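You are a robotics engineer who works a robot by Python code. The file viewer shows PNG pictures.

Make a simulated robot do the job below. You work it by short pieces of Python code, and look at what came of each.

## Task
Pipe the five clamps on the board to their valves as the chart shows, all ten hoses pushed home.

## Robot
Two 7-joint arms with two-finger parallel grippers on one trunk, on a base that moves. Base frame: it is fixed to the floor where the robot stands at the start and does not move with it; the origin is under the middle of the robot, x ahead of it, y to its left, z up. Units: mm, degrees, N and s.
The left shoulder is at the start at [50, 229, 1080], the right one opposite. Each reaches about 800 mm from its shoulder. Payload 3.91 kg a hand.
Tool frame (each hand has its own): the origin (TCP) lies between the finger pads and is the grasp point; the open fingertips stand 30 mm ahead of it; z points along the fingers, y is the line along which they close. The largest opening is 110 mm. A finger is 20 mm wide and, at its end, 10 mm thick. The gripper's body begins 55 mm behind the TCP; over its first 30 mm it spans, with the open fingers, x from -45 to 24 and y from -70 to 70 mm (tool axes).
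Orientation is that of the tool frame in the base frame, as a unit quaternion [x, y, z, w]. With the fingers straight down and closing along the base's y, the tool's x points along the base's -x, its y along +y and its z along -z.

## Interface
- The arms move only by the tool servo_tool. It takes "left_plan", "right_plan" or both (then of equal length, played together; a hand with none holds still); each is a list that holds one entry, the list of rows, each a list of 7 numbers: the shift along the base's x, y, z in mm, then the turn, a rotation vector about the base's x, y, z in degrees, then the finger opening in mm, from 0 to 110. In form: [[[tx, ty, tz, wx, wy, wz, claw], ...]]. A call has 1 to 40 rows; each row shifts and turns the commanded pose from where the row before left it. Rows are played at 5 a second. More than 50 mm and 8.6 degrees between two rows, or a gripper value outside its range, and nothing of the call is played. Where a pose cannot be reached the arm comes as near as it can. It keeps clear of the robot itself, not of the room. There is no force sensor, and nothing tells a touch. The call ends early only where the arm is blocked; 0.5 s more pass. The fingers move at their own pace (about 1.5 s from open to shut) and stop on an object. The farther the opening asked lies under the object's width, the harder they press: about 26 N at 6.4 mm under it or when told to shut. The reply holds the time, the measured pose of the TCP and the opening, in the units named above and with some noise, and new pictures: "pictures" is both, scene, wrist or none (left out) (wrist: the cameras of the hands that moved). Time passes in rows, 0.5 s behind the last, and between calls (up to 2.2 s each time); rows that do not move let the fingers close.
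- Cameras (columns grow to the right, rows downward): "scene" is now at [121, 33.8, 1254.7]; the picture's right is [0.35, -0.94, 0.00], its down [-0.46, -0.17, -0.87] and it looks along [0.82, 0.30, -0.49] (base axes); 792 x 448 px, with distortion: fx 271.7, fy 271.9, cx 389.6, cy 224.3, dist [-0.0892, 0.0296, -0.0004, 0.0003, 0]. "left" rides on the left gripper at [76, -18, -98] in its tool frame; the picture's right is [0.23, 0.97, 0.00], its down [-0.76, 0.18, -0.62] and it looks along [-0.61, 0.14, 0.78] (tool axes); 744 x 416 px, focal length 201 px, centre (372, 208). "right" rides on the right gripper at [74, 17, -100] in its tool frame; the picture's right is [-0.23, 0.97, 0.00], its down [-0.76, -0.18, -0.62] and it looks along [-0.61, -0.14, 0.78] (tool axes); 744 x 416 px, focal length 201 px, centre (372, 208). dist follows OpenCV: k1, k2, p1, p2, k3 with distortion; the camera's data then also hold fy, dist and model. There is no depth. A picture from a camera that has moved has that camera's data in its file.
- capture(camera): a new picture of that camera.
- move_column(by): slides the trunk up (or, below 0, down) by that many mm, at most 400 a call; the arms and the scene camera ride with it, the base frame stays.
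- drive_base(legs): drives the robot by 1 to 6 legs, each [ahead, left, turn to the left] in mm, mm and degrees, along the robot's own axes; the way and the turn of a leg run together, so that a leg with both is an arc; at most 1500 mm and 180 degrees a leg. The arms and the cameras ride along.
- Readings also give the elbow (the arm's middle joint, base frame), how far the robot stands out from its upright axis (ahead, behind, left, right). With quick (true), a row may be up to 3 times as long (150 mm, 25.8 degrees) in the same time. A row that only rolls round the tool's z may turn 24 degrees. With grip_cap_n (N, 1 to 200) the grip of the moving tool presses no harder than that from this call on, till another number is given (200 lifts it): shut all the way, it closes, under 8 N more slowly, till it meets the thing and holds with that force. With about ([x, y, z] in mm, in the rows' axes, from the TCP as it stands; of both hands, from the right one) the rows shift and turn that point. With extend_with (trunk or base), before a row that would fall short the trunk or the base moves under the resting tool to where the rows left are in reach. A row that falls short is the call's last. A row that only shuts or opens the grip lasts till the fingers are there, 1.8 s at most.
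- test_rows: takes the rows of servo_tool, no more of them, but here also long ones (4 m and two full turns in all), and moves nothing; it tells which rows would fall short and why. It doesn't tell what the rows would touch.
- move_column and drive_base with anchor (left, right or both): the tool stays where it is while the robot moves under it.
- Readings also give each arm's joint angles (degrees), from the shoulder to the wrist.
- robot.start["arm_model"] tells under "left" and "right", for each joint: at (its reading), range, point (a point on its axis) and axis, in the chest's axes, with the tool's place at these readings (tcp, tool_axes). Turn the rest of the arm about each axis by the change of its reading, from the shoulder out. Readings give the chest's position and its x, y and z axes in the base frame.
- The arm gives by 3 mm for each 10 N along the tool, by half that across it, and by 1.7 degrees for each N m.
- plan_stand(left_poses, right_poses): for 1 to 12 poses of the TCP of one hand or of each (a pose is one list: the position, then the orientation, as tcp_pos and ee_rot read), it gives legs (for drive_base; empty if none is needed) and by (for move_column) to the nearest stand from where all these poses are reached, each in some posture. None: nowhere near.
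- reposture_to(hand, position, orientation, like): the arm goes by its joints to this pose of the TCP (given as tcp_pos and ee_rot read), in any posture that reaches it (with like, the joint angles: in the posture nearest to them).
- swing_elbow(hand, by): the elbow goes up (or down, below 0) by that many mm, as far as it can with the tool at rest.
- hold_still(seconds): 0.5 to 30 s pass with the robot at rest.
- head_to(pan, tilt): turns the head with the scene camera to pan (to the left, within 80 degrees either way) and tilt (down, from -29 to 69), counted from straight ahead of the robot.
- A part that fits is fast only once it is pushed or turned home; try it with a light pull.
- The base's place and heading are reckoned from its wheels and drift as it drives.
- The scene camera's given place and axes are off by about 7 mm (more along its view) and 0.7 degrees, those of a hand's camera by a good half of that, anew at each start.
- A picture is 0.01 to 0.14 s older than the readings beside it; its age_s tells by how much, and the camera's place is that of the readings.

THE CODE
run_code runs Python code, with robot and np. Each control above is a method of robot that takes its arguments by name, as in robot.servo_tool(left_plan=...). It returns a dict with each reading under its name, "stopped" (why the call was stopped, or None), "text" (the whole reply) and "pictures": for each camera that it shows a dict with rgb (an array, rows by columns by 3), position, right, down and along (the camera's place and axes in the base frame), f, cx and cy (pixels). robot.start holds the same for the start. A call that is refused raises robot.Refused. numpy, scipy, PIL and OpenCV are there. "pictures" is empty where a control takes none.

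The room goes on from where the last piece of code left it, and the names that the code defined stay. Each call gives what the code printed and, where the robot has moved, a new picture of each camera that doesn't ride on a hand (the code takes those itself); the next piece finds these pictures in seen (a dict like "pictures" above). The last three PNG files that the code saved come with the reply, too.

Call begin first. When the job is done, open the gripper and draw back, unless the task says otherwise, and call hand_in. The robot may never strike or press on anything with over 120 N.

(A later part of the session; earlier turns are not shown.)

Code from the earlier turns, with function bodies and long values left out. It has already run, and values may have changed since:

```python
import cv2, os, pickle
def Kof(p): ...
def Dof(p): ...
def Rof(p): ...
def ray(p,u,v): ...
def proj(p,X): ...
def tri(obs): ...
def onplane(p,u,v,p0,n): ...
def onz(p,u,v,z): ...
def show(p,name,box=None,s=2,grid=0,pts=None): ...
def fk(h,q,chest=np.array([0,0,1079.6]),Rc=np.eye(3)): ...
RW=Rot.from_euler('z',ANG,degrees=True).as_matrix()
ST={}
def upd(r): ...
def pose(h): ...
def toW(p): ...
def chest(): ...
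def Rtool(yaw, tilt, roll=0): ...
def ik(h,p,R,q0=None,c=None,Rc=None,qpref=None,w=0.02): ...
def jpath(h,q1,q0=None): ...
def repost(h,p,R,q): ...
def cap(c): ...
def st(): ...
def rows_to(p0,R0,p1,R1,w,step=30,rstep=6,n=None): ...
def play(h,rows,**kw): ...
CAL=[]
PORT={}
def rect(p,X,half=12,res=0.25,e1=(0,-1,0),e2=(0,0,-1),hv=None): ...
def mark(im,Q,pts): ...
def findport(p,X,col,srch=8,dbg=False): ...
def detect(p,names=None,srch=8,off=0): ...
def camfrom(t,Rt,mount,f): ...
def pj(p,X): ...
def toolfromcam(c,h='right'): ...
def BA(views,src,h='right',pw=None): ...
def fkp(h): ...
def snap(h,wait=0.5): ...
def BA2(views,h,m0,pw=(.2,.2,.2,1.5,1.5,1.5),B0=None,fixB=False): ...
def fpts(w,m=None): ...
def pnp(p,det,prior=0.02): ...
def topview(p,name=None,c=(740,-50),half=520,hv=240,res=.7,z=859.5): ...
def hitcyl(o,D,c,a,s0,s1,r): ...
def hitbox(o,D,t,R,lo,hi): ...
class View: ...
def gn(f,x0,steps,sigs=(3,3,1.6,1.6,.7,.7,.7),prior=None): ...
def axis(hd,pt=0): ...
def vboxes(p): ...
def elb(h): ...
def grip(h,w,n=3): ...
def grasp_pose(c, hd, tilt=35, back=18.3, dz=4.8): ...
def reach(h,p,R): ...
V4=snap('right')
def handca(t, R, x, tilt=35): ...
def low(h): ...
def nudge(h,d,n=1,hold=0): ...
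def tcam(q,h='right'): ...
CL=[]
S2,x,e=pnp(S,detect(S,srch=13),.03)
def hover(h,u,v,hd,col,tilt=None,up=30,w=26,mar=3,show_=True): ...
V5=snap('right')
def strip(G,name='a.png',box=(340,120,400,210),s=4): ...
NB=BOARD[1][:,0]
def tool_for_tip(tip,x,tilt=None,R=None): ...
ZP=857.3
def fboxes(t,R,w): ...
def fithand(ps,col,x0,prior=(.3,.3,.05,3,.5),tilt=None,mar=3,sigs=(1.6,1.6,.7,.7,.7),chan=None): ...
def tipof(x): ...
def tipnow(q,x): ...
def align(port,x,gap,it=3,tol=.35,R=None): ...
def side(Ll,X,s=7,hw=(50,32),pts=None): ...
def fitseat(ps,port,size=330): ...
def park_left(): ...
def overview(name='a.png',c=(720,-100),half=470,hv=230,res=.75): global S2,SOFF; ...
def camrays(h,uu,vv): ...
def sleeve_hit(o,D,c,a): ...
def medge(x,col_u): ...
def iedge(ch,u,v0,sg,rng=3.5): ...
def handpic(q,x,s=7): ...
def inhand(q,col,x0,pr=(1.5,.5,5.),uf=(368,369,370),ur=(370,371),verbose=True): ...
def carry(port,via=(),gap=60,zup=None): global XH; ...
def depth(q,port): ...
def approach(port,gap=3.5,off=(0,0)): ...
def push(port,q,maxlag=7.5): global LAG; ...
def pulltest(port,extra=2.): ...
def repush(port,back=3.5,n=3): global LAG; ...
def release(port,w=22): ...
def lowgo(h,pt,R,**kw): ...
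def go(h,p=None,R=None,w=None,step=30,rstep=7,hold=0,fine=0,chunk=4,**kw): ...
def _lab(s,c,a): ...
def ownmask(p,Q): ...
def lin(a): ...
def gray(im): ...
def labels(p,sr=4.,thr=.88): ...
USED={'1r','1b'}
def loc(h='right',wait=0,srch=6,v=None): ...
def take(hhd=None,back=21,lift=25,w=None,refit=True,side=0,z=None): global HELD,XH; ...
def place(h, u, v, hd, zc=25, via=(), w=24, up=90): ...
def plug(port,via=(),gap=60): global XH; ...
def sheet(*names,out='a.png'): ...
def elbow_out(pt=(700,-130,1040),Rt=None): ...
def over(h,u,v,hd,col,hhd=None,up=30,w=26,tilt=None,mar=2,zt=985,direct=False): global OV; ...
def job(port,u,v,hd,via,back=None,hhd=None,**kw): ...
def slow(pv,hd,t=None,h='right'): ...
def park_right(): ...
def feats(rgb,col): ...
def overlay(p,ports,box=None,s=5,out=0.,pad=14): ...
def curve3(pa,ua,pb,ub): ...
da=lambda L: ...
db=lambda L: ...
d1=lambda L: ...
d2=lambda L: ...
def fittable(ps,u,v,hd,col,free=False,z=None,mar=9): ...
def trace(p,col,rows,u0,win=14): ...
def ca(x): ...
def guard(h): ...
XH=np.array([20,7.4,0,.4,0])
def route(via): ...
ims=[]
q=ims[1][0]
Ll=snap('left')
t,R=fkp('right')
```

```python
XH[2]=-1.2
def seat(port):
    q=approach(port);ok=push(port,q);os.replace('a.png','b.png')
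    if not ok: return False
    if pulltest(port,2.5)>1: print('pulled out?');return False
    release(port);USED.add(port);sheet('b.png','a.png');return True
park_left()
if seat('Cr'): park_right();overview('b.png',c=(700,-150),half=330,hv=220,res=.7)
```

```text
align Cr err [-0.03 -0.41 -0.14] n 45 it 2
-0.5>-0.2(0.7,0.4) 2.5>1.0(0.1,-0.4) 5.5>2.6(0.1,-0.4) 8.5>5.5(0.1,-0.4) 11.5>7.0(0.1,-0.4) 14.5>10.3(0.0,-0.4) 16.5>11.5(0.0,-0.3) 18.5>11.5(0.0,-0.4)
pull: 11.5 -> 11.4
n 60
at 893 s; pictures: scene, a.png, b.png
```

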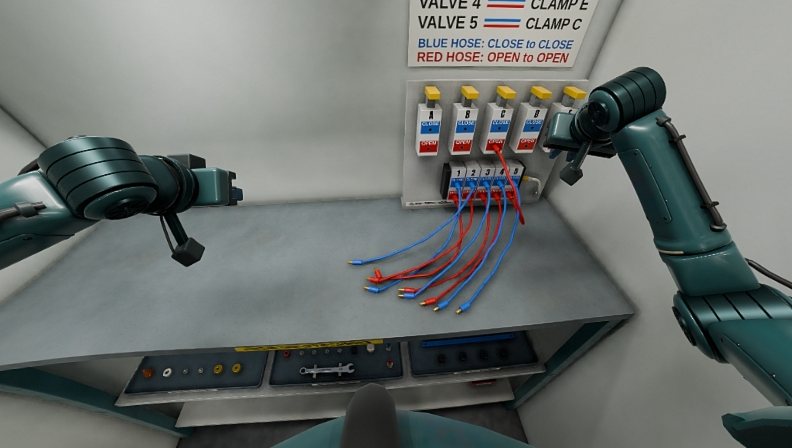

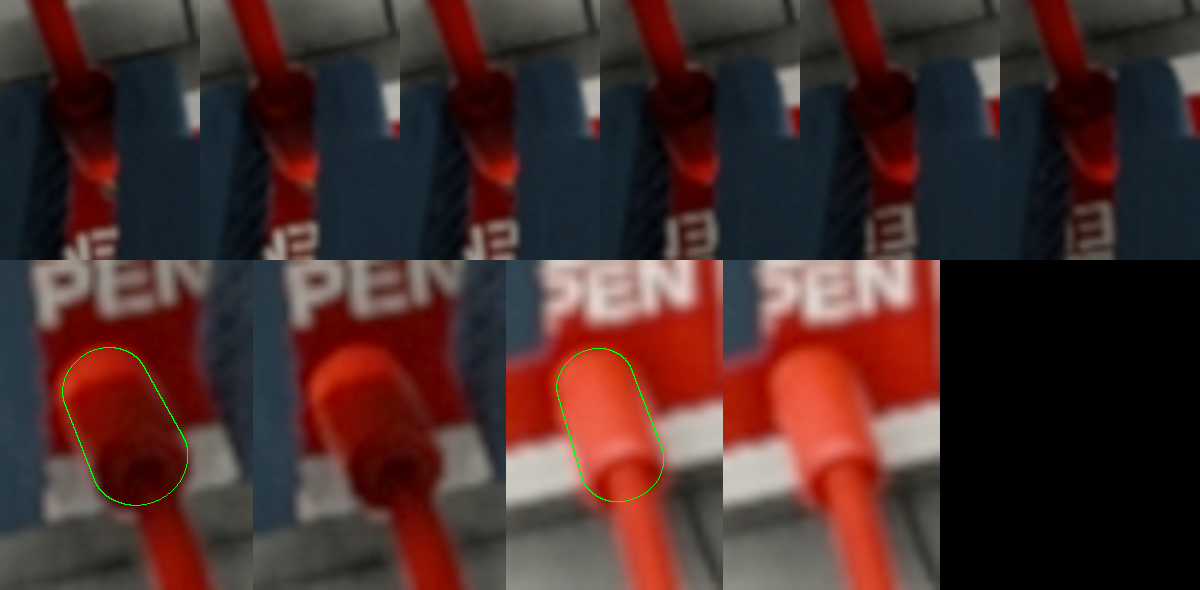

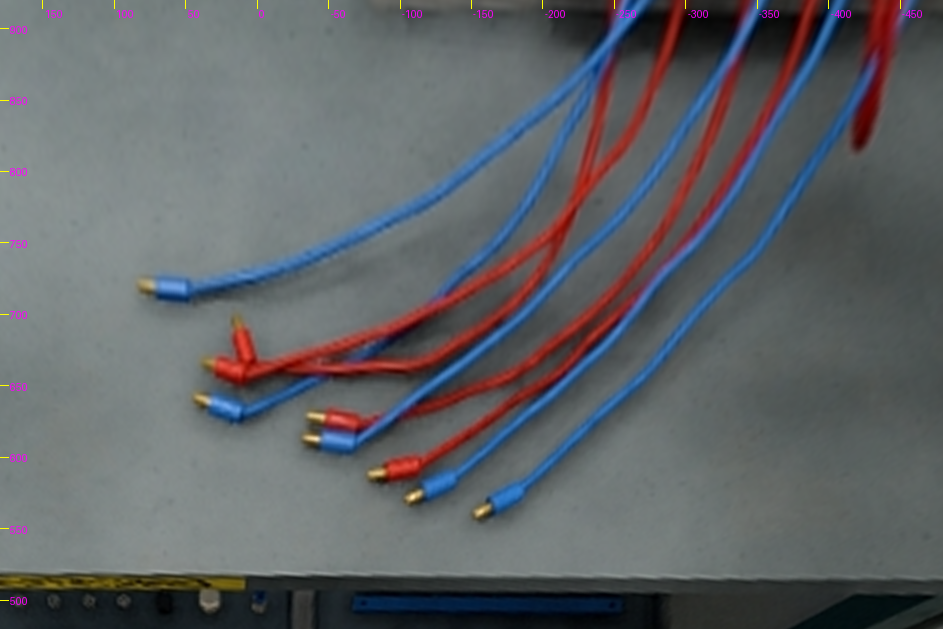

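```python
def fetch(u,v,hd,col,hhd=None,w=26,back=None,side=0):
    hh=hd if hhd is None else hhd;p,R=grasp_pose([u,v,ZP],hh,30)
    go('right',[max(p[0],620),max(min(p[1],-100),-200) if p[1]<-100 else p[1]-60,1050],Rtool(min(hh,35),40),w=w)
    go('right',[p[0]+10,p[1],965],Rtool(min(hh,90),36))
    if not over('right',u,v,hd,col,hhd=hhd,direct=True,up=25,w=w): return False
    take(hhd=hhd,back=back or (21.5 if col=='b' else 20.5),lift=20,side=side);sheet('b.png','a.png');return ST['right_width']>10
print(fetch(564,-163,118,'b'));st()
```

```text
fit [ 565.5 -162.5  857.4] 119.2 23
refit [ 565.5 -162.6  857.4] 119.0 20
low [ 575.6 -181.8  850.9] want [ 575.9 -181.4  849.7]
w 11.2 11.2
inhand [19.7  7.   0.9] tip [32.7  7.5  0.4] F 188.3/66 188.6/59 188.8/57 R 161.7/100 162.4/98 res 0.5
True
left [ 649.6  259.4 1130.8] z [ 0.77 -0.01 -0.64] w 25.6 q [65.0, 60.3, -56.7, 128.1, 43.6, -81.1, 59.7] elb [ 355.  509. 1169.]
right [ 579.4 -187.5  901.4] z [-0.24  0.44 -0.86] w 11.2 q [31.4, 38.0, -32.3, 91.4, 78.1, -99.7, -86.8] elb [ 353. -391. 1025.]
t 914.4 out [527.0, 295.0, 558.0, 485.0] base [140.7, 63.9, 17.6] chest [ 153.8   16.9 1230.6]
at 914 s; pictures: scene, a.png
```

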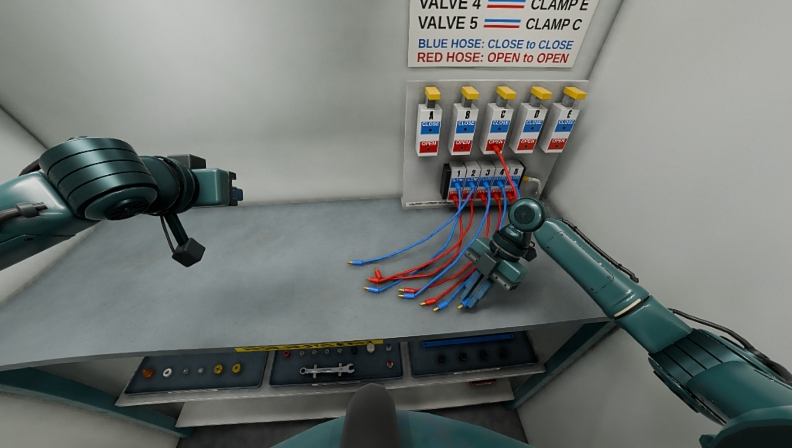

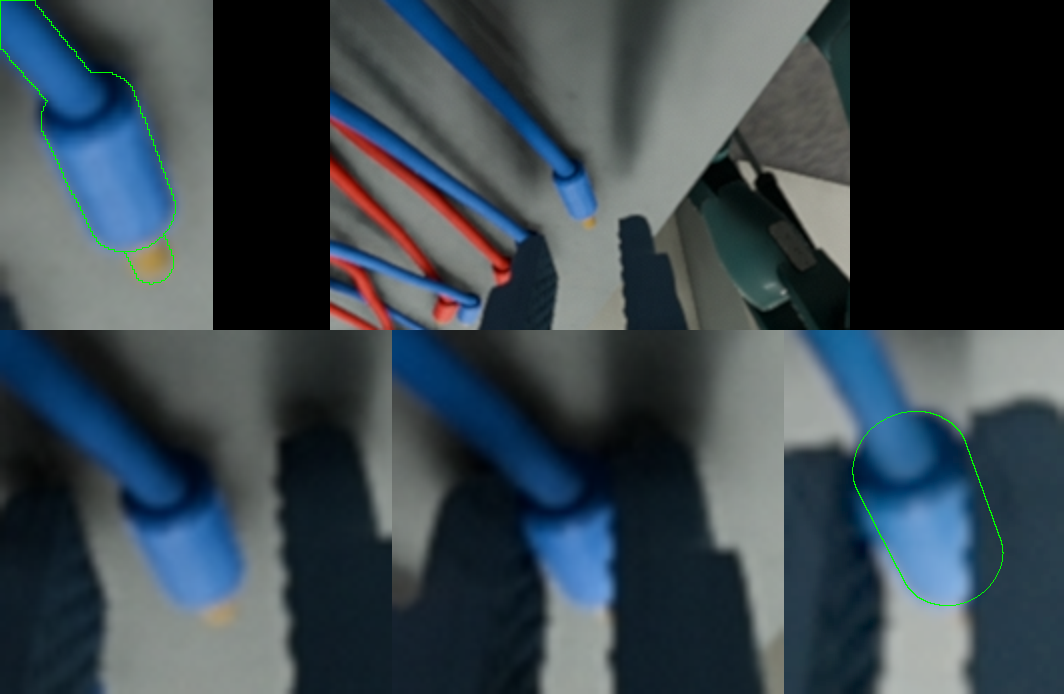

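```python
def inhand(q,col,x0,pr=(1.5,.5,5.),uf=(367,368,369,370),ur=(370,371),verbose=True):
    ch=q['rgb'][...,2 if col=='r' else 0].astype(float);x0=np.array(x0,float)
    E=[(1,u,*iedge(ch,u,medge(x0,u)[1],1,4.5)) for u in uf]+[(0,u,*iedge(ch,u,medge(x0,u)[0],-1)) for u in ur]
    W=np.array([np.clip((c-22)/20,0,1)/(.3 if k else .45) for k,u,v,c in E]);y=x0[:3].copy()
    def g(y):
        x=np.r_[y,x0[3:]];return np.nan_to_num(np.array([medge(x,u)[k]-v for k,u,v,c in E]))
    for it in range(6):
        r=g(y);w=W/np.sqrt(1+(r/(1.5 if it<2 else .5))**2);f=lambda y:np.r_[g(y)*w,(y-x0[:3])/np.array(pr)]
        J=np.stack([(f(y+d)-f(y-d))/(2*d.sum()) for d in np.diag([.5,.4,1.5])],1);y=y-np.linalg.lstsq(J,f(y),rcond=None)[0]
    x=np.r_[y,x0[3:]]
    if verbose: print('inhand',x[:3].round(1),'tip',tipof(x).round(1),' '.join('%s%.1f/%d'%('RF'[k],v,c) for k,u,v,c in E),'res',g(y).round(1))
    return x
route([([600,-180,940],100,34),([650,-170,1020],65,39),([712,-215,1120],25,38)])
carry('Cb',via=[([755,-290,1158],0)]);st()
```

```text
inhand [19.9  6.8 -1. ] tip [32.9  6.3  0.4] F186.8/95 F187.4/101 F188.2/130 F188.6/154 R162.1/32 R162.4/46 res [ 0.4  0.2 -0.2 -0.5 -0.2  0.1]
n 46
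left [ 649.6  259.4 1130.8] z [ 0.77 -0.01 -0.64] w 25.6 q [65.1, 60.3, -56.7, 128.1, 43.7, -81.2, 59.7] elb [ 355.  509. 1169.]
right [ 776.8 -301.  1148.1] z [ 0.49 -0.01 -0.87] w 11.2 q [63.7, 31.7, -24.0, 80.4, 39.3, -102.8, 15.5] elb [ 458. -364. 1127.]
t 929.9 out [642.0, 295.0, 558.0, 454.0] base [140.7, 63.9, 17.6] chest [ 153.7   17.5 1231.7]
at 930 s; pictures: scene, a.png
```

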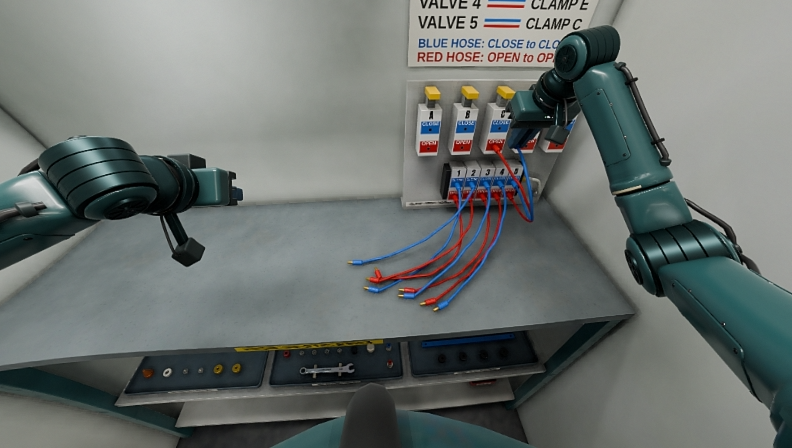

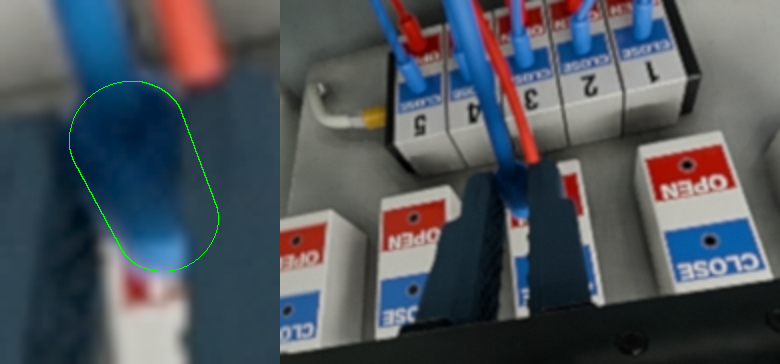

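```python
XH[:3]=[19.8,7.0,-.3]
if seat('Cb'): park_right()
```

```text
align Cb err [ 0.69 -0.08  0.32] n 60 it 1
-1.2>-0.6(0.2,0.5) 1.8>1.4(0.3,0.2) 4.8>5.0(0.3,0.2) 7.8>6.0(0.3,0.2) 10.8>7.2(0.2,0.2) 13.8>10.6(0.2,0.2) 15.8>11.6(0.2,0.2) 17.8>11.9(0.1,0.2)
pull: 11.9 -> 12.0
n 43
at 944 s; pictures: scene, a.png
```

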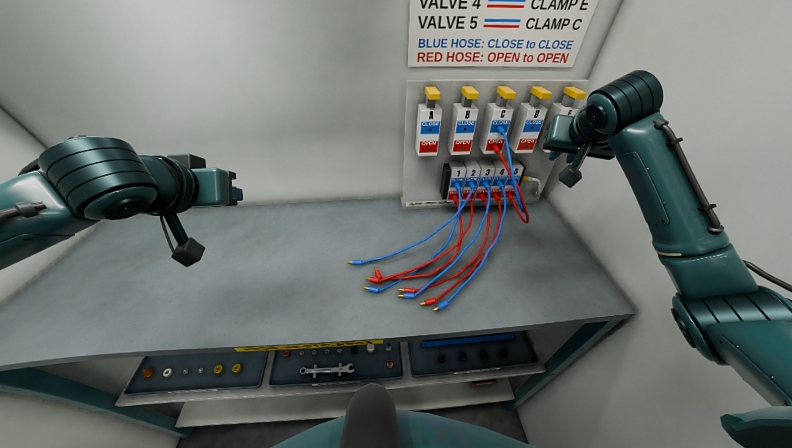

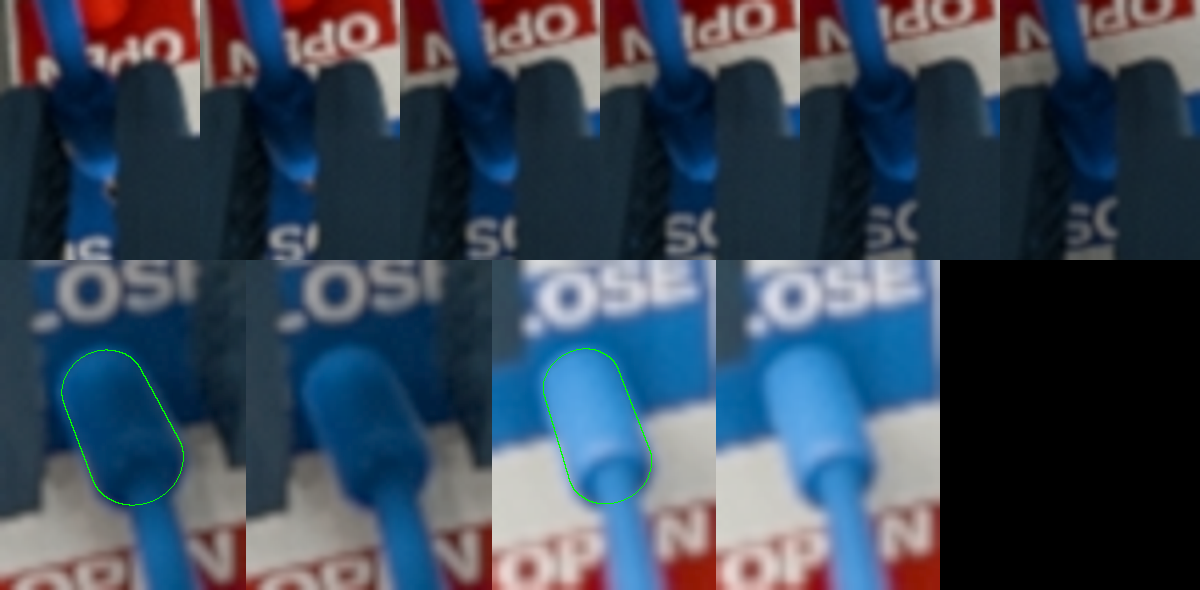

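```python
go('right',[660,-220,1080],Rtool(10,35),w=100)
go('right',[665,-120,985],Rtool(20,8));Va=snap('right')
go('right',[585,-175,955],Rtool(45,32));Vc=snap('right')
show(Va,'a.png',box=(150,0,600,200),s=2.2,grid=50);show(Vc,'b.png',box=(150,30,600,230),s=2.2,grid=50);sheet('a.png','b.png')
```

```text
elbow in [ 333. -439. 1058.] [ 325. -408. 1018.]
at 957 s; pictures: scene, a.png
```

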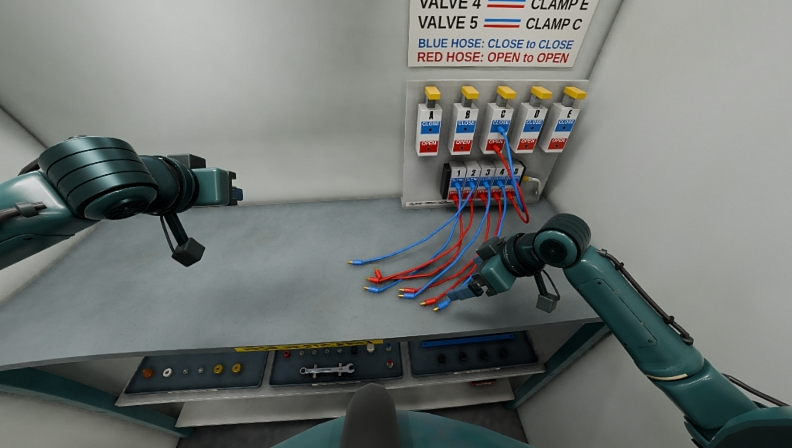

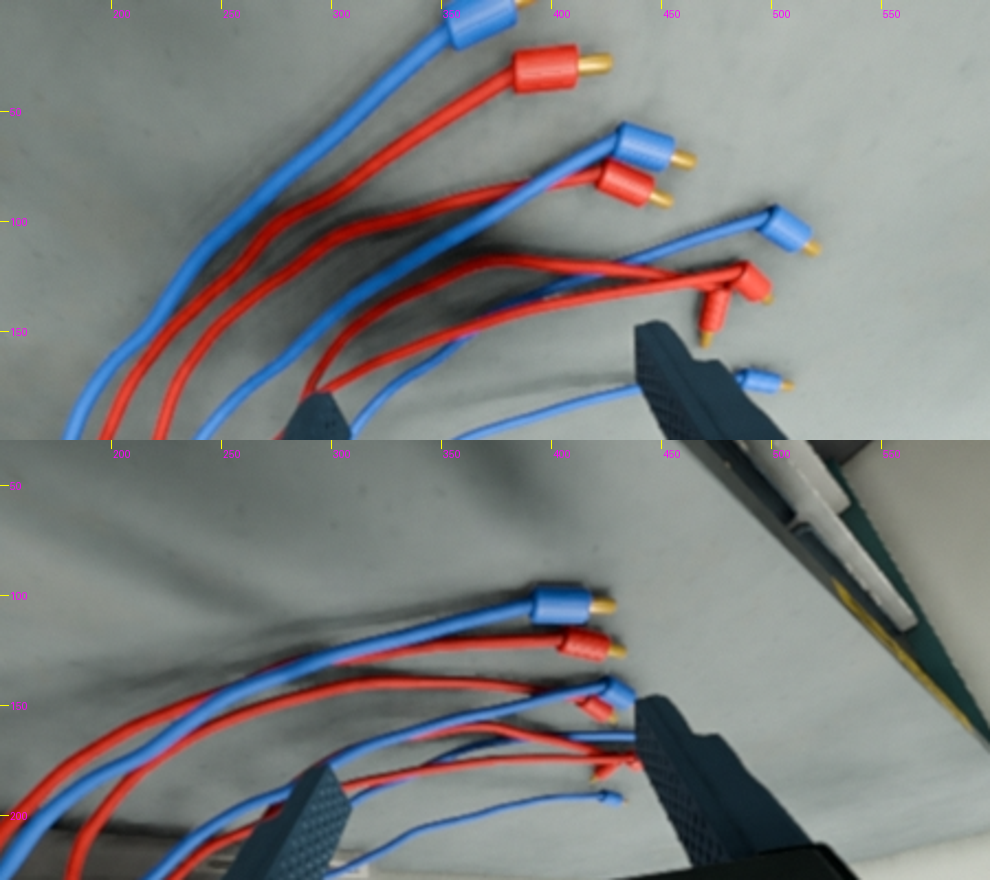

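```python
e1=lambda L:[(x/2.2+150-.5,y/2.2-.5) for x,y in L];e2=lambda L:[(x/2.2+150-.5,(y-440)/2.2+30-.5) for x,y in L]
print('4b');C4=curve3(Va,e1([(445,35),(400,75),(340,132),(290,175),(240,220)]),Vc,e2([(533,608),(470,619),(400,636),(320,662),(240,692),(150,752)]))
print('4r');curve3(Va,e1([(510,76),(450,115),(390,155),(330,196),(280,220)]),Vc,e2([(560,640),(470,644),(400,651),(340,658),(280,666),(210,694)]));
```

```text
4b
[ 588.5 -138.1  860. ] 0.1
[ 601.  -154.   860.5] 0.0
[ 620.6 -177.5  862.5] 0.2
[ 636.4 -198.1  867.5] 0.2
[ 653.6 -219.9  874. ] 0.3
4r
[ 596.8 -113.7  859. ] 0.2
[ 611.3 -135.2  857. ] 0.1
[ 627.6 -159.4  856. ] 0.1
[ 646.  -186.2  856. ] 0.2
[ 657.2 -208.8  859.5] 0.2
at 957 s; pictures: none, as the robot has not moved
```

```python
def swing(g,zl,hd,g2,zl2,hd2,lift=22,w=15,tilt=22,h='right'):
    R=Rtool(hd,tilt);g=np.r_[g,0.];g2=np.r_[g2,0.]
    lowgo(h,g+[0,0,zl+35],R,w=w,step=20);lowgo(h,g+[0,0,zl+14],R,step=12,fine=1);g0=snap(h,0);lowgo(h,g+[0,0,zl],R,step=5,hold=1);ga=snap(h,0)
    wd=grip(h,0);print('w',wd)
    lowgo(h,g+[0,0,zl+lift],R,step=8);g1=snap(h,0);print(g1['w'])
    R=Rtool(hd2,tilt);lowgo(h,g2+[0,0,zl+lift],R,step=9,rstep=4);print(ST[h+'_width']);lowgo(h,g2+[0,0,zl2],R,step=6,hold=1);grip(h,18,2)
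    nudge(h,[0,0,35],3);g3=snap(h);nudge(h,[0,0,25],2)
    show(np.hstack([np.array(show(v,None,box=(290,40,450,220),s=1.9)) for v in(g0,ga,g1,g3)]),'a.png',s=1)
go('right',[625,-185,945],Rtool(-20,32),w=15)
swing([629,-188.6],859.6,-52,[607,-229],857,-43)
elbow_out((660,-120,1060));park_right();overview('b.png',c=(660,-100),half=250,hv=160,res=.6)
```

```text
w 5.3
5.3
5.3
[  39.   19.  -38.  119.    6. -107.   50.] [ 405. -300. 1010.]
[70.4, 38.0, -75.2, 119.5, 32.3, -95.8, 82.5] [ 449. -382. 1148.]
elbow in [ 416. -436. 1172.] [ 415. -423. 1128.]
elbow in [ 403. -436. 1134.] [ 404. -416. 1096.]
at 988 s; pictures: scene, a.png, b.png
```

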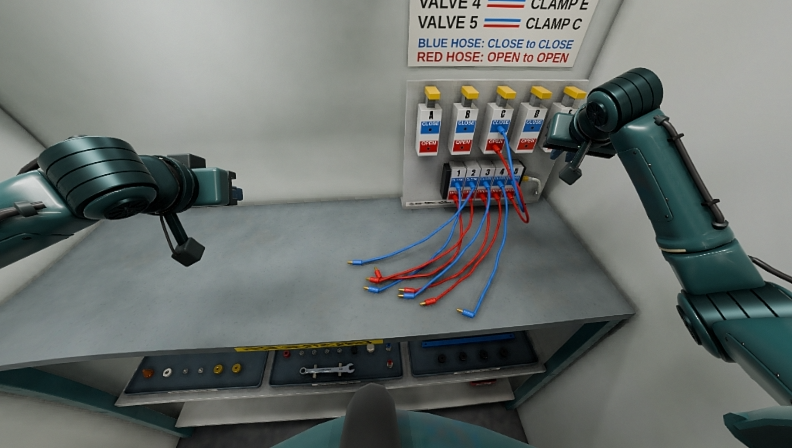

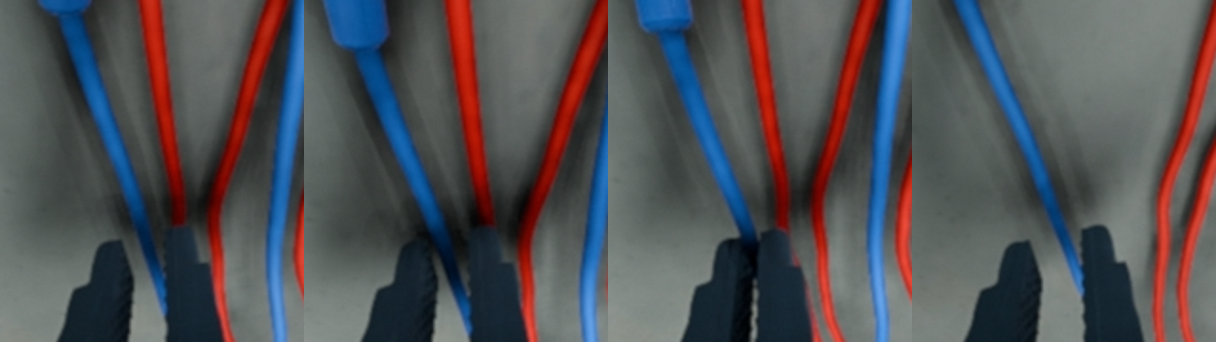

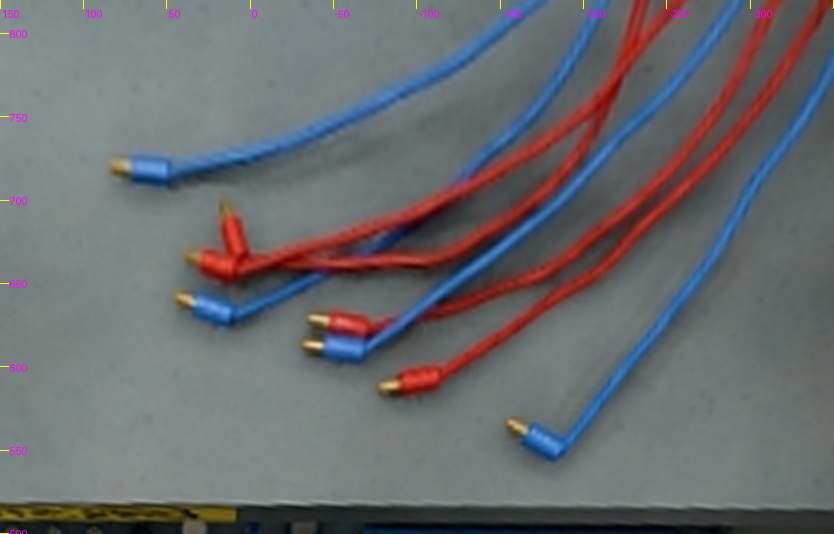

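```python
upd(robot.swing_elbow(hand='right',by=-50))
print(fetch(589,-89,100,'r',w=23));st()
```

```text
fit [591.8 -90.2 857.4] 101.3 26
refit [591.2 -91.6 857.4] 101.0 16
low [ 595.6 -111.2  850.4] want [ 595.1 -111.7  849.7]
w 11.6 11.6
inhand [20.9  7.5  2.9] tip [33.9  8.9  0.4] F189.1/79 F189.7/72 F190.2/64 F190.3/58 R163.0/82 R163.5/96 res [ 0.1 -0.  -0.1 -0.  -0.   0.1]
True
left [ 649.9  258.4 1130.3] z [ 0.77 -0.01 -0.64] w 25.6 q [65.8, 60.5, -57.5, 128.1, 43.8, -80.8, 60.0] elb [ 355.  513. 1171.]
right [ 596.4 -117.   900.3] z [-0.1   0.49 -0.86] w 11.6 q [27.0, 25.7, -26.2, 95.3, 64.3, -97.6, -66.3] elb [ 353. -336.  987.]
t 1002.6 out [527.0, 295.0, 559.0, 425.0] base [140.7, 63.9, 17.6] chest [ 155.7   16.3 1230.6]
at 1003 s; pictures: scene, a.png
```

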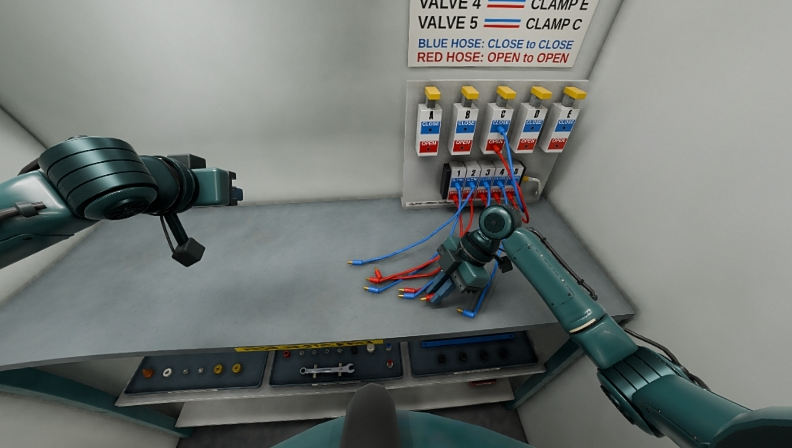

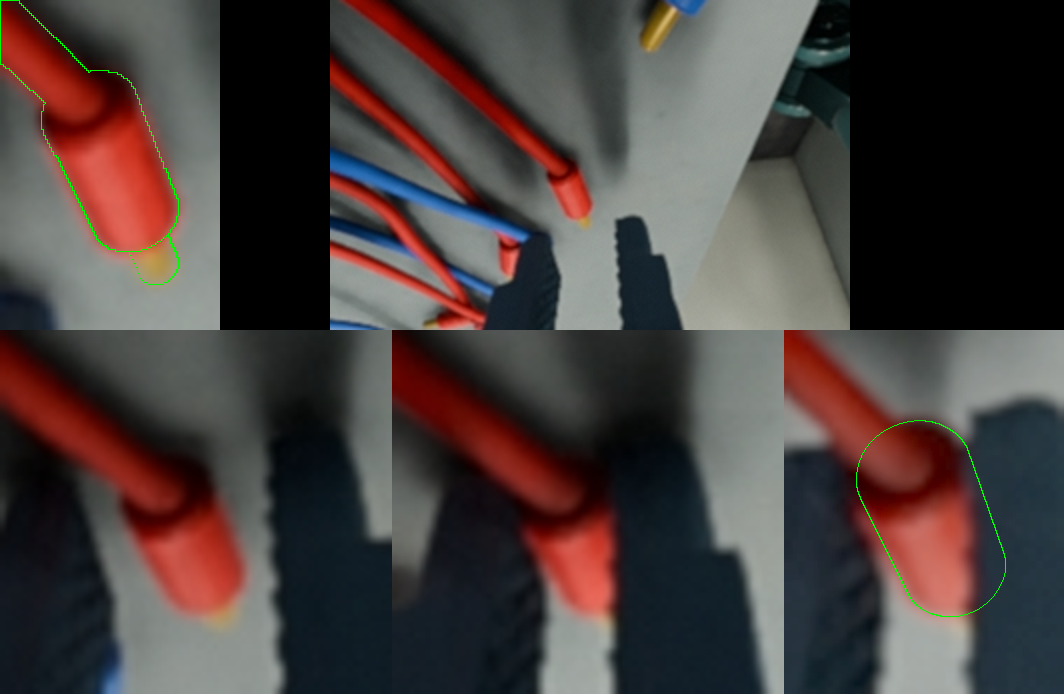

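```python
print('wall',onz(V4,283,165.7,851.3),onz(V4,440,170,851.3),onz(V5,*proj(V5,[755,-550,851.3])[0],851.3))
p,R=tool_for_tip(PORT['Er']+NB*12,XH);print(reach('right',p,R))
route([([610,-140,950],80,34),([640,-200,1030],45,40),([665,-300,1085],8,40),([700,-400,1105],-3,36)])
carry('Er',via=[([745,-455,1102],0)]);st()
```

```text
wall [ 742.38 -558.02  851.3 ] [ 933.33 -557.04  851.3 ] [ 755.  -550.   851.3]
(array([ 84.,  28., -14.,  19.,  27., -78., -21.]), np.float64(0.0), array([ 486., -351., 1221.]))
inhand [21.1  7.5  0.4] tip [34.1  7.7  0.4] F188.6/65 F189.3/67 F189.7/64 F189.9/60 R163.5/53 R163.8/89 res [ 0.1 -0.  -0.1  0.  -0.1  0.1]
n 37
left [ 649.9  258.4 1130.3] z [ 0.77 -0.01 -0.64] w 25.6 q [65.8, 60.5, -57.5, 128.1, 43.8, -80.8, 60.0] elb [ 355.  513. 1171.]
right [ 772.9 -465.2 1099.8] z [ 0.45 -0.   -0.89] w 11.6 q [59.7, 37.2, -6.6, 62.0, 34.4, -96.0, -10.9] elb [ 434. -396. 1126.]
t 1019.0 out [636.0, 295.0, 559.0, 544.0] base [140.7, 63.9, 17.6] chest [ 154.5   16.2 1230.8]
at 1019 s; pictures: scene, a.png
```

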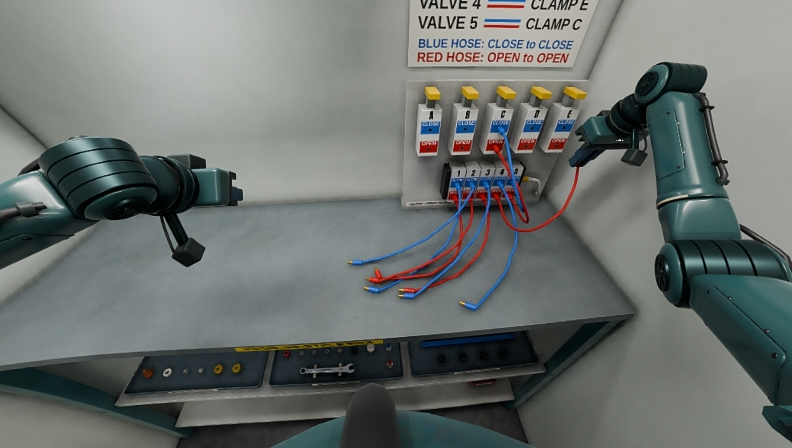

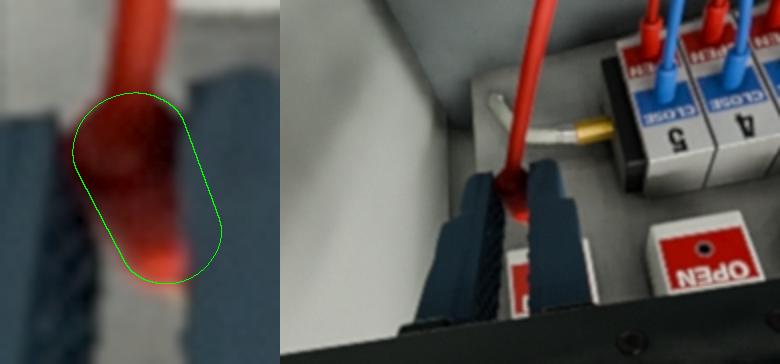

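```python
DW=np.zeros(3)
def chest(): return RW.T@np.array(ST['chest position'])+DW,RW.T@np.array(ST['chest axes']).T
def shift_base(d,anchor='right'):
    global DW
    r=upd(robot.drive_base(legs=[[d,0,0]],**({'anchor':anchor} if anchor else {})));print(r['text'].split('time_s')[0][:200]);st()
q=loc();print('before',q['n'],q['x'])
shift_base(30)
q=loc(wait=.5);print('after',q['n'],q['N'],q['x']);x=inhand(q,'r',XH)
```

```text
before 37 [-0.19  0.96 -0.04  0.09  0.03  0.1 ]

left [ 679.6  259.  1131.5] z [ 0.77 -0.01 -0.64] w 25.6 q [65.8, 60.5, -57.5, 128.1, 43.8, -80.8, 60.0] elb [ 389.  508. 1174.]
right [ 772.5 -465.5 1100.1] z [ 0.45 -0.   -0.89] w 11.6 q [53.5, 39.7, -3.3, 71.5, 36.9, -100.1, -8.5] elb [ 442. -406. 1103.]
t 1020.3 out [606.0, 295.0, 559.0, 544.0] base [171.2, 67.9, 17.7] chest [ 183.4   16.2 1230.6]
after 37 37 [-0.83  0.54  0.78  0.03 -0.04 -0.03]
inhand [21.3  7.5  0.1] tip [34.3  7.6  0.4] F188.6/76 F189.3/77 F189.6/73 F189.9/72 R163.6/53 R163.9/91 res [ 0.1  0.  -0.  -0.1 -0.1  0.1]
at 1021 s; pictures: scene
```

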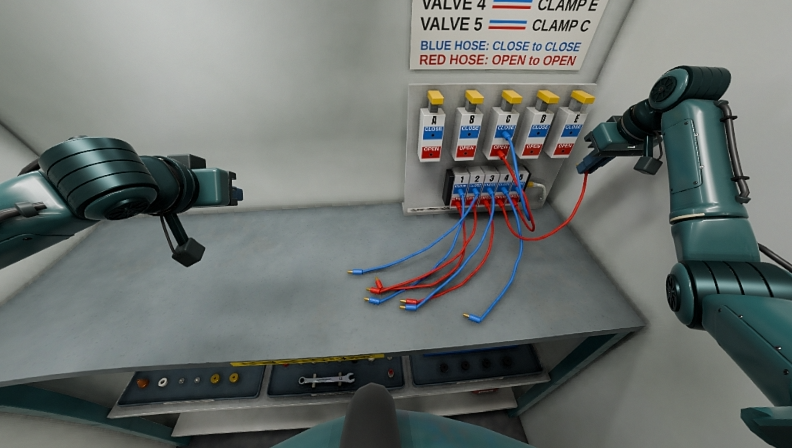

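```python
XH=x
ok=seat('Er');print(ok);st()
if ok: park_right();overview('b.png',c=(660,-100),half=250,hv=160,res=.6)
```

```text
align Er err [-0.85 -0.07  0.26] n 38 it 1
0.4>-0.5(-0.1,-0.2) 3.4>2.1(0.3,0.4) 6.4>5.1(0.2,0.4) 9.4>6.6(0.3,0.4) 12.4>7.6(0.2,0.4) 14.4>8.3(0.3,0.3) 16.4>11.3(0.2,0.4) 18.4>12.7(0.3,0.2) 20.4>12.6(0.2,0.3)
pull: 12.6 -> 12.6
n 44
True
left [ 679.5  258.5 1130.2] z [ 0.77 -0.01 -0.64] w 25.6 q [65.8, 60.5, -57.5, 128.1, 43.8, -80.8, 60.0] elb [ 389.  508. 1174.]
right [ 806.5 -466.1 1149.3] z [ 0.5  -0.   -0.87] w 21.6 q [65.6, 37.1, -6.9, 61.3, 33.8, -98.2, -11.0] elb [ 474. -396. 1147.]
t 1032.4 out [642.0, 295.0, 559.0, 545.0] base [171.3, 68.0, 17.7] chest [ 184.3   17.3 1229.4]
at 1037 s; pictures: scene, a.png, b.png
```

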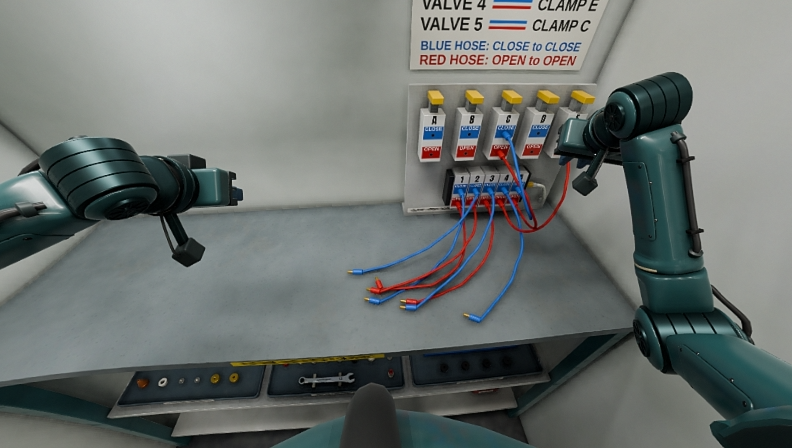

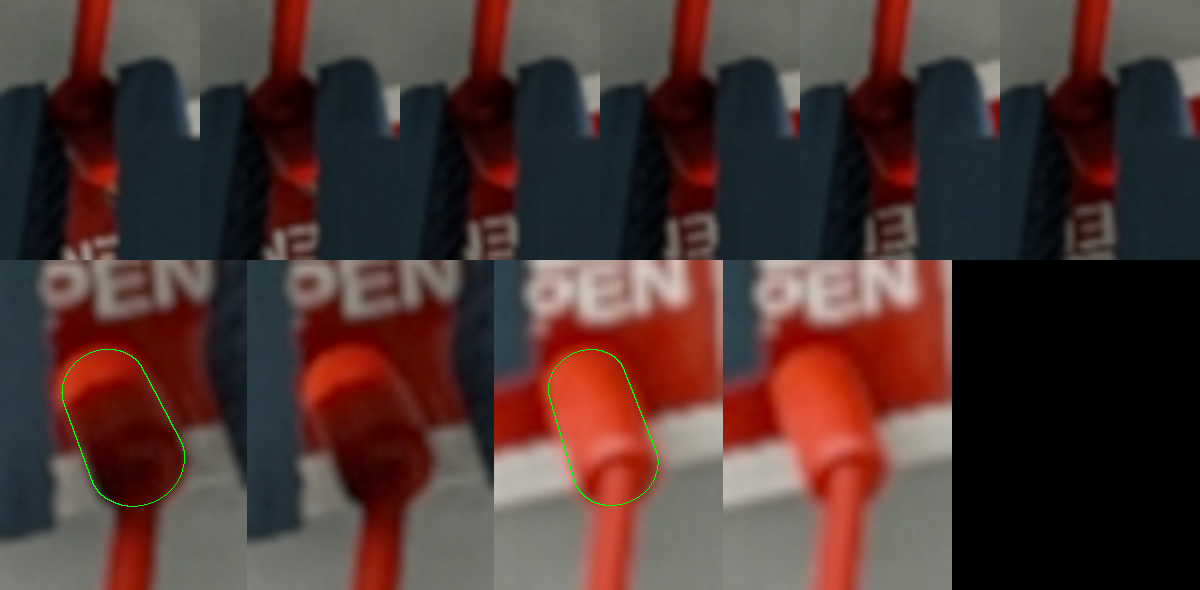

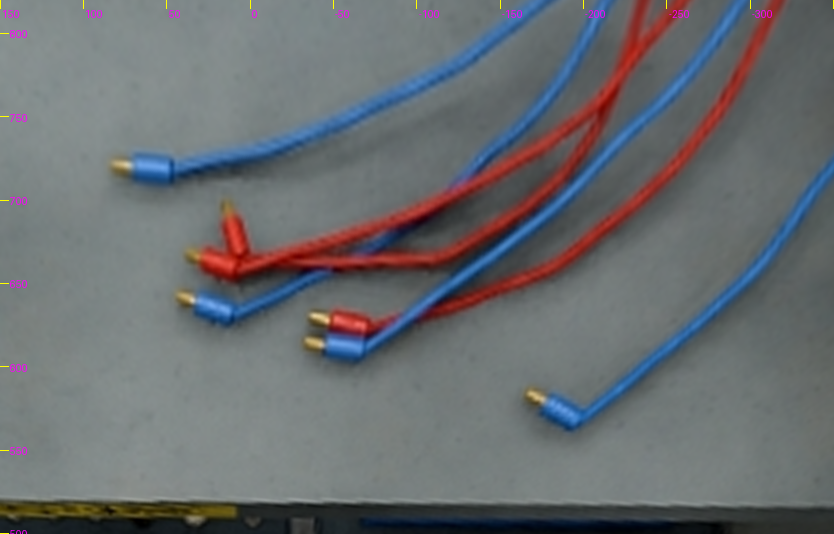

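```python
def straighten(u,v,hd,col,hd2,hhd=None,d=(0,0),w=26,transit=True):
    hh=hd if hhd is None else hhd;p,R=grasp_pose([u,v,ZP],hh,30)
    if transit:
        go('right',[max(p[0],640),max(min(p[1],-100),-200) if p[1]<-100 else p[1]-60,1050],Rtool(min(hh,35),42),w=w)
        go('right',[p[0]+10,p[1],965],Rtool(min(hh,90),36))
    if not over('right',u,v,hd,col,hhd=hhd,direct=True,up=25,w=w): return False
    take(hhd=hhd,back=12,lift=4);sheet('b.png','a.png')
    if ST['right_width']<10: return False
    j=OV['c']-axis(OV['hd'])*22;f=j+axis(hd2)*22+[d[0],d[1],0]
    place('right',f[0],f[1],hd2,zc=3,up=30,w=22);return f
f=straighten(579,-177,60,'b',110);print(f)
if f is not False:
    os.replace('a.png','c.png');print(over('right',f[0],f[1],110,'b',direct=True,up=25))
```

```text
fit [ 578.7 -177.3  857.4] 59.4 21
refit [ 578.9 -176.9  857.4] 59.1 24
low [ 573.4 -186.3  850.4] want [ 572.8 -187.2  849.7]
w 11.3 11.3
inhand [11.3  7.3 -1.7] tip [24.3  6.4  0.4] F183.6/81 F183.6/73 F183.5/69 F183.1/69 R157.4/1 R161.8/7 res [-0.1 -0.1  0.   0.3  0.2 -2.3]
w 11.3
[ 559.97 -175.57  857.43]
fit [ 560.9 -175.9  857.4] 108.7 20
True
at 1065 s; pictures: scene, c.png, b.png
```

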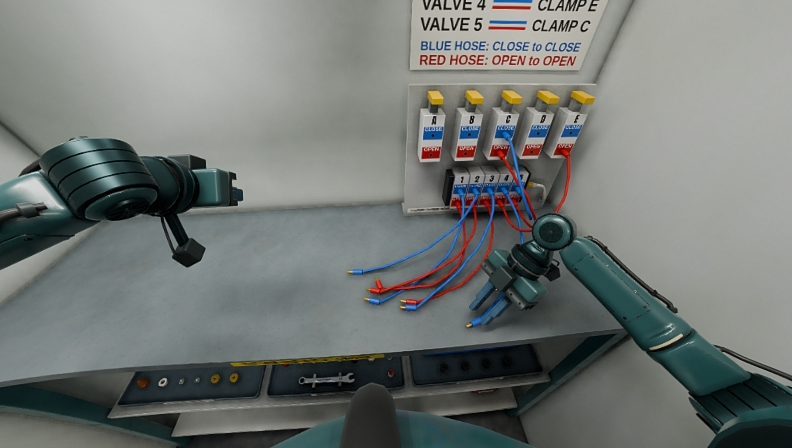

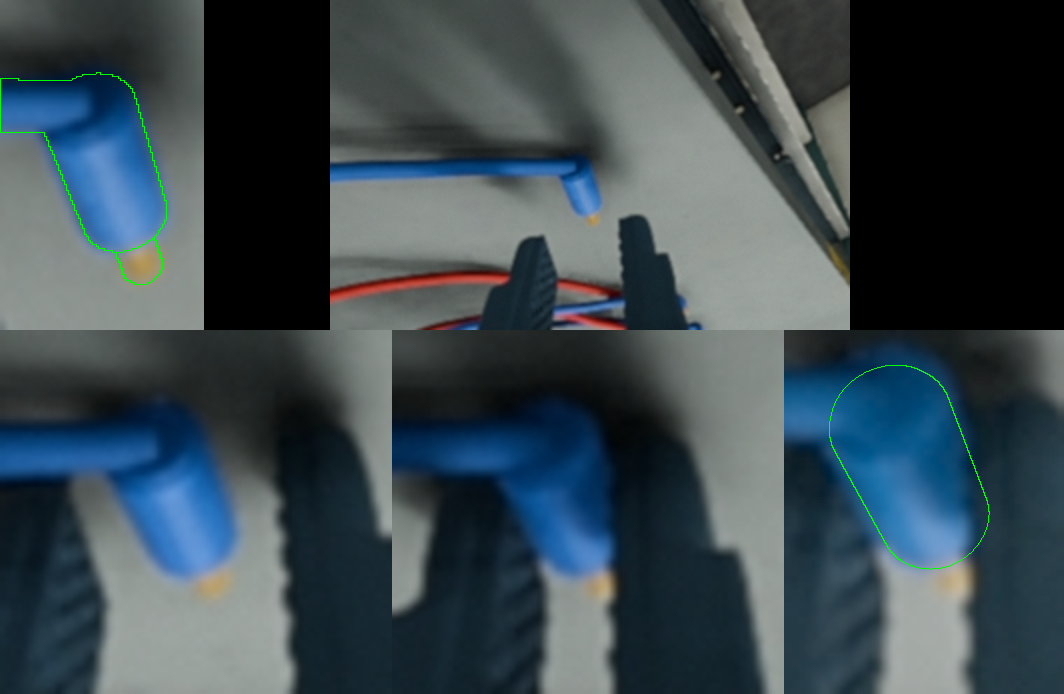

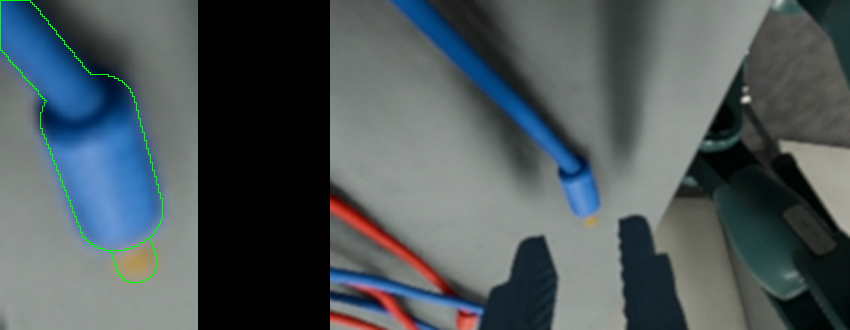

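```python
take(back=21.5,lift=20);os.replace('a.png','d.png')
assert ST['right_width']>10 and 18<XH[0]<23.5 and abs(XH[2])<6
route([([600,-190,945],88,35),([650,-220,1030],45,41),([675,-310,1110],8,42),([705,-400,1145],-3,37)])
carry('Eb',via=[([745,-455,1150],0)]);st()
def sideview(name='b.png'):
    go('left',[720,-20,1060],Rtool(-62,55),w=105);Ll=snap('left');show(np.array(show(Ll,None,box=(180,20,520,230),s=2.6))[::-1,::-1],name,s=1);return Ll
sideview();park_left()
```

```text
refit [ 561.1 -175.2  857.4] 109.2 20
low [ 569.2 -196.5  850. ] want [ 568.1 -195.6  849.7]
w 11.7 11.7
inhand [21.2  7.4  3. ] tip [34.2  8.9  0.4] F189.4/64 F189.8/58 F190.2/51 F190.4/48 R163.2/93 R163.7/91 res [-0.1  0.  -0.   0.1  0.  -0. ]
inhand [21.4  7.3  1.7] tip [34.4  8.1  0.4] F188.4/94 F189.6/122 F189.9/151 F190.0/130 R163.2/79 R163.7/86 res [ 0.5 -0.2 -0.1  0.   0.   0. ]
n 47
left [ 679.8  257.6 1131.1] z [ 0.77 -0.01 -0.64] w 25.6 q [65.8, 60.5, -57.5, 128.1, 43.8, -80.8, 60.0] elb [ 385.  509. 1174.]
right [ 774.  -466.4 1148. ] z [ 0.46 -0.   -0.89] w 11.7 q [61.1, 34.0, 3.6, 69.1, 26.2, -107.4, -14.1] elb [ 472. -385. 1126.]
t 1093.0 out [608.0, 295.0, 559.0, 545.0] base [171.3, 68.0, 17.7] chest [ 184.1   17.3 1229.9]
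at 1101 s; pictures: scene, d.png, a.png, b.png
```

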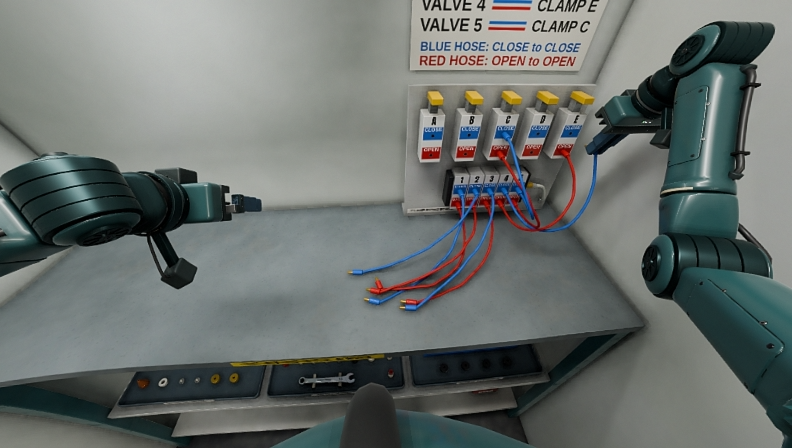

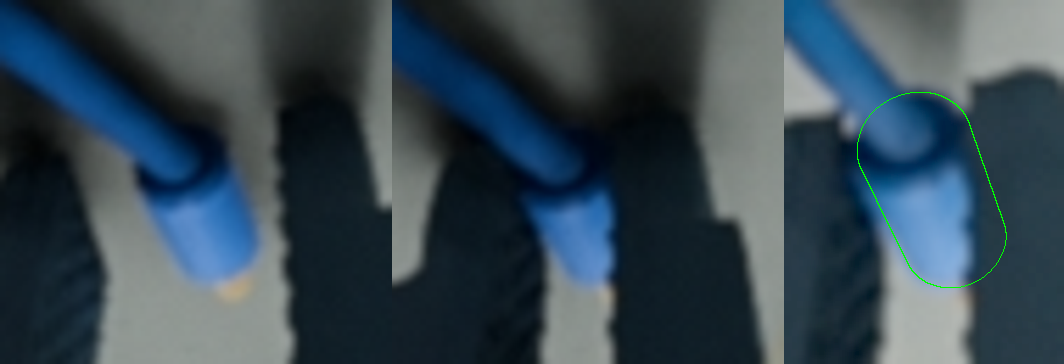

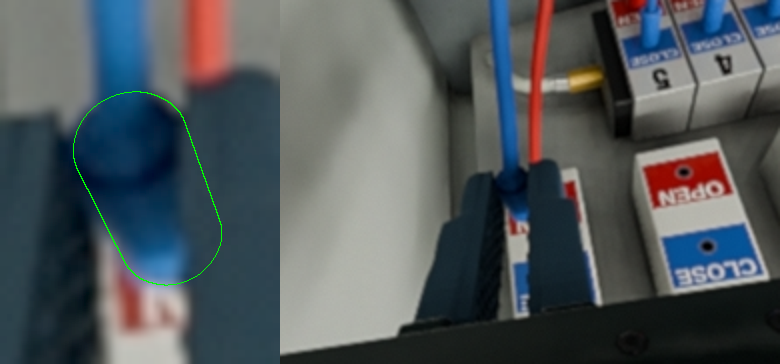

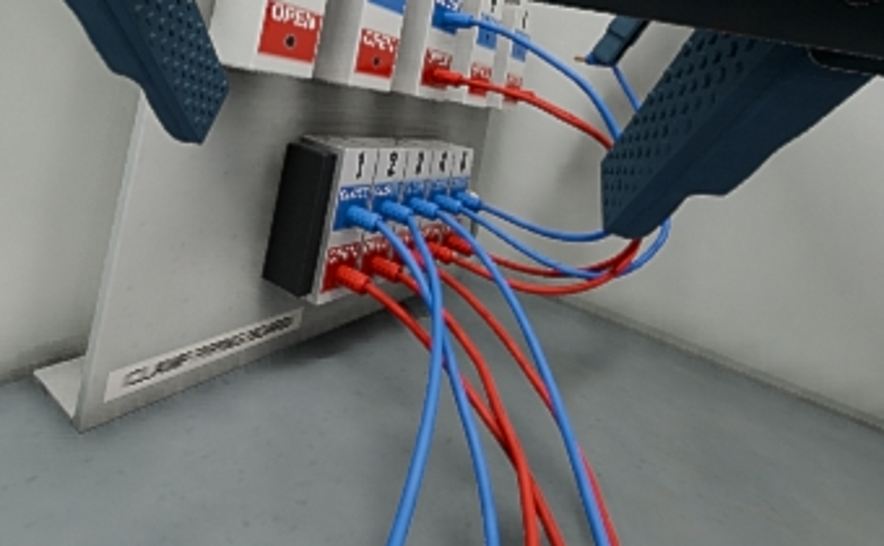

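```python
XH[2]=1.0
ok=seat('Eb');print(ok)
if ok: park_right();shift_base(-30,None);overview('b.png',c=(690,-100),half=250,hv=160,res=.6)
```

```text
align Eb err [-0.04  0.12  0.11] n 44 it 2
-0.5>-1.0(-0.3,-0.5) 2.5>1.6(0.3,-0.1) 5.5>3.0(0.3,-0.1) 8.5>6.2(0.4,-0.1) 11.5>7.1(0.4,-0.1) 14.5>8.5(0.3,-0.1) 16.5>12.2(0.3,-0.1) 18.5>12.3(0.3,-0.2)
pull: 12.3 -> 12.3
n 20
True

left [ 619.4  258.7 1130.6] z [ 0.77 -0.   -0.64] w 104.6 q [64.6, 63.7, -56.8, 134.7, 44.1, -82.9, 64.0] elb [ 344.  519. 1176.]
right [ 690.1 -370.  1137.9] z [ 0.65 -0.3  -0.7 ] w 22.3 q [38.5, 23.0, 4.1, 111.3, 5.9, -107.9, 18.0] elb [ 402. -332. 1021.]
t 1117.0 out [566.0, 295.0, 566.0, 434.0] base [139.8, 60.9, 17.6] chest [ 154.7   16.8 1231.9]
at 1117 s; pictures: scene, a.png, b.png
```

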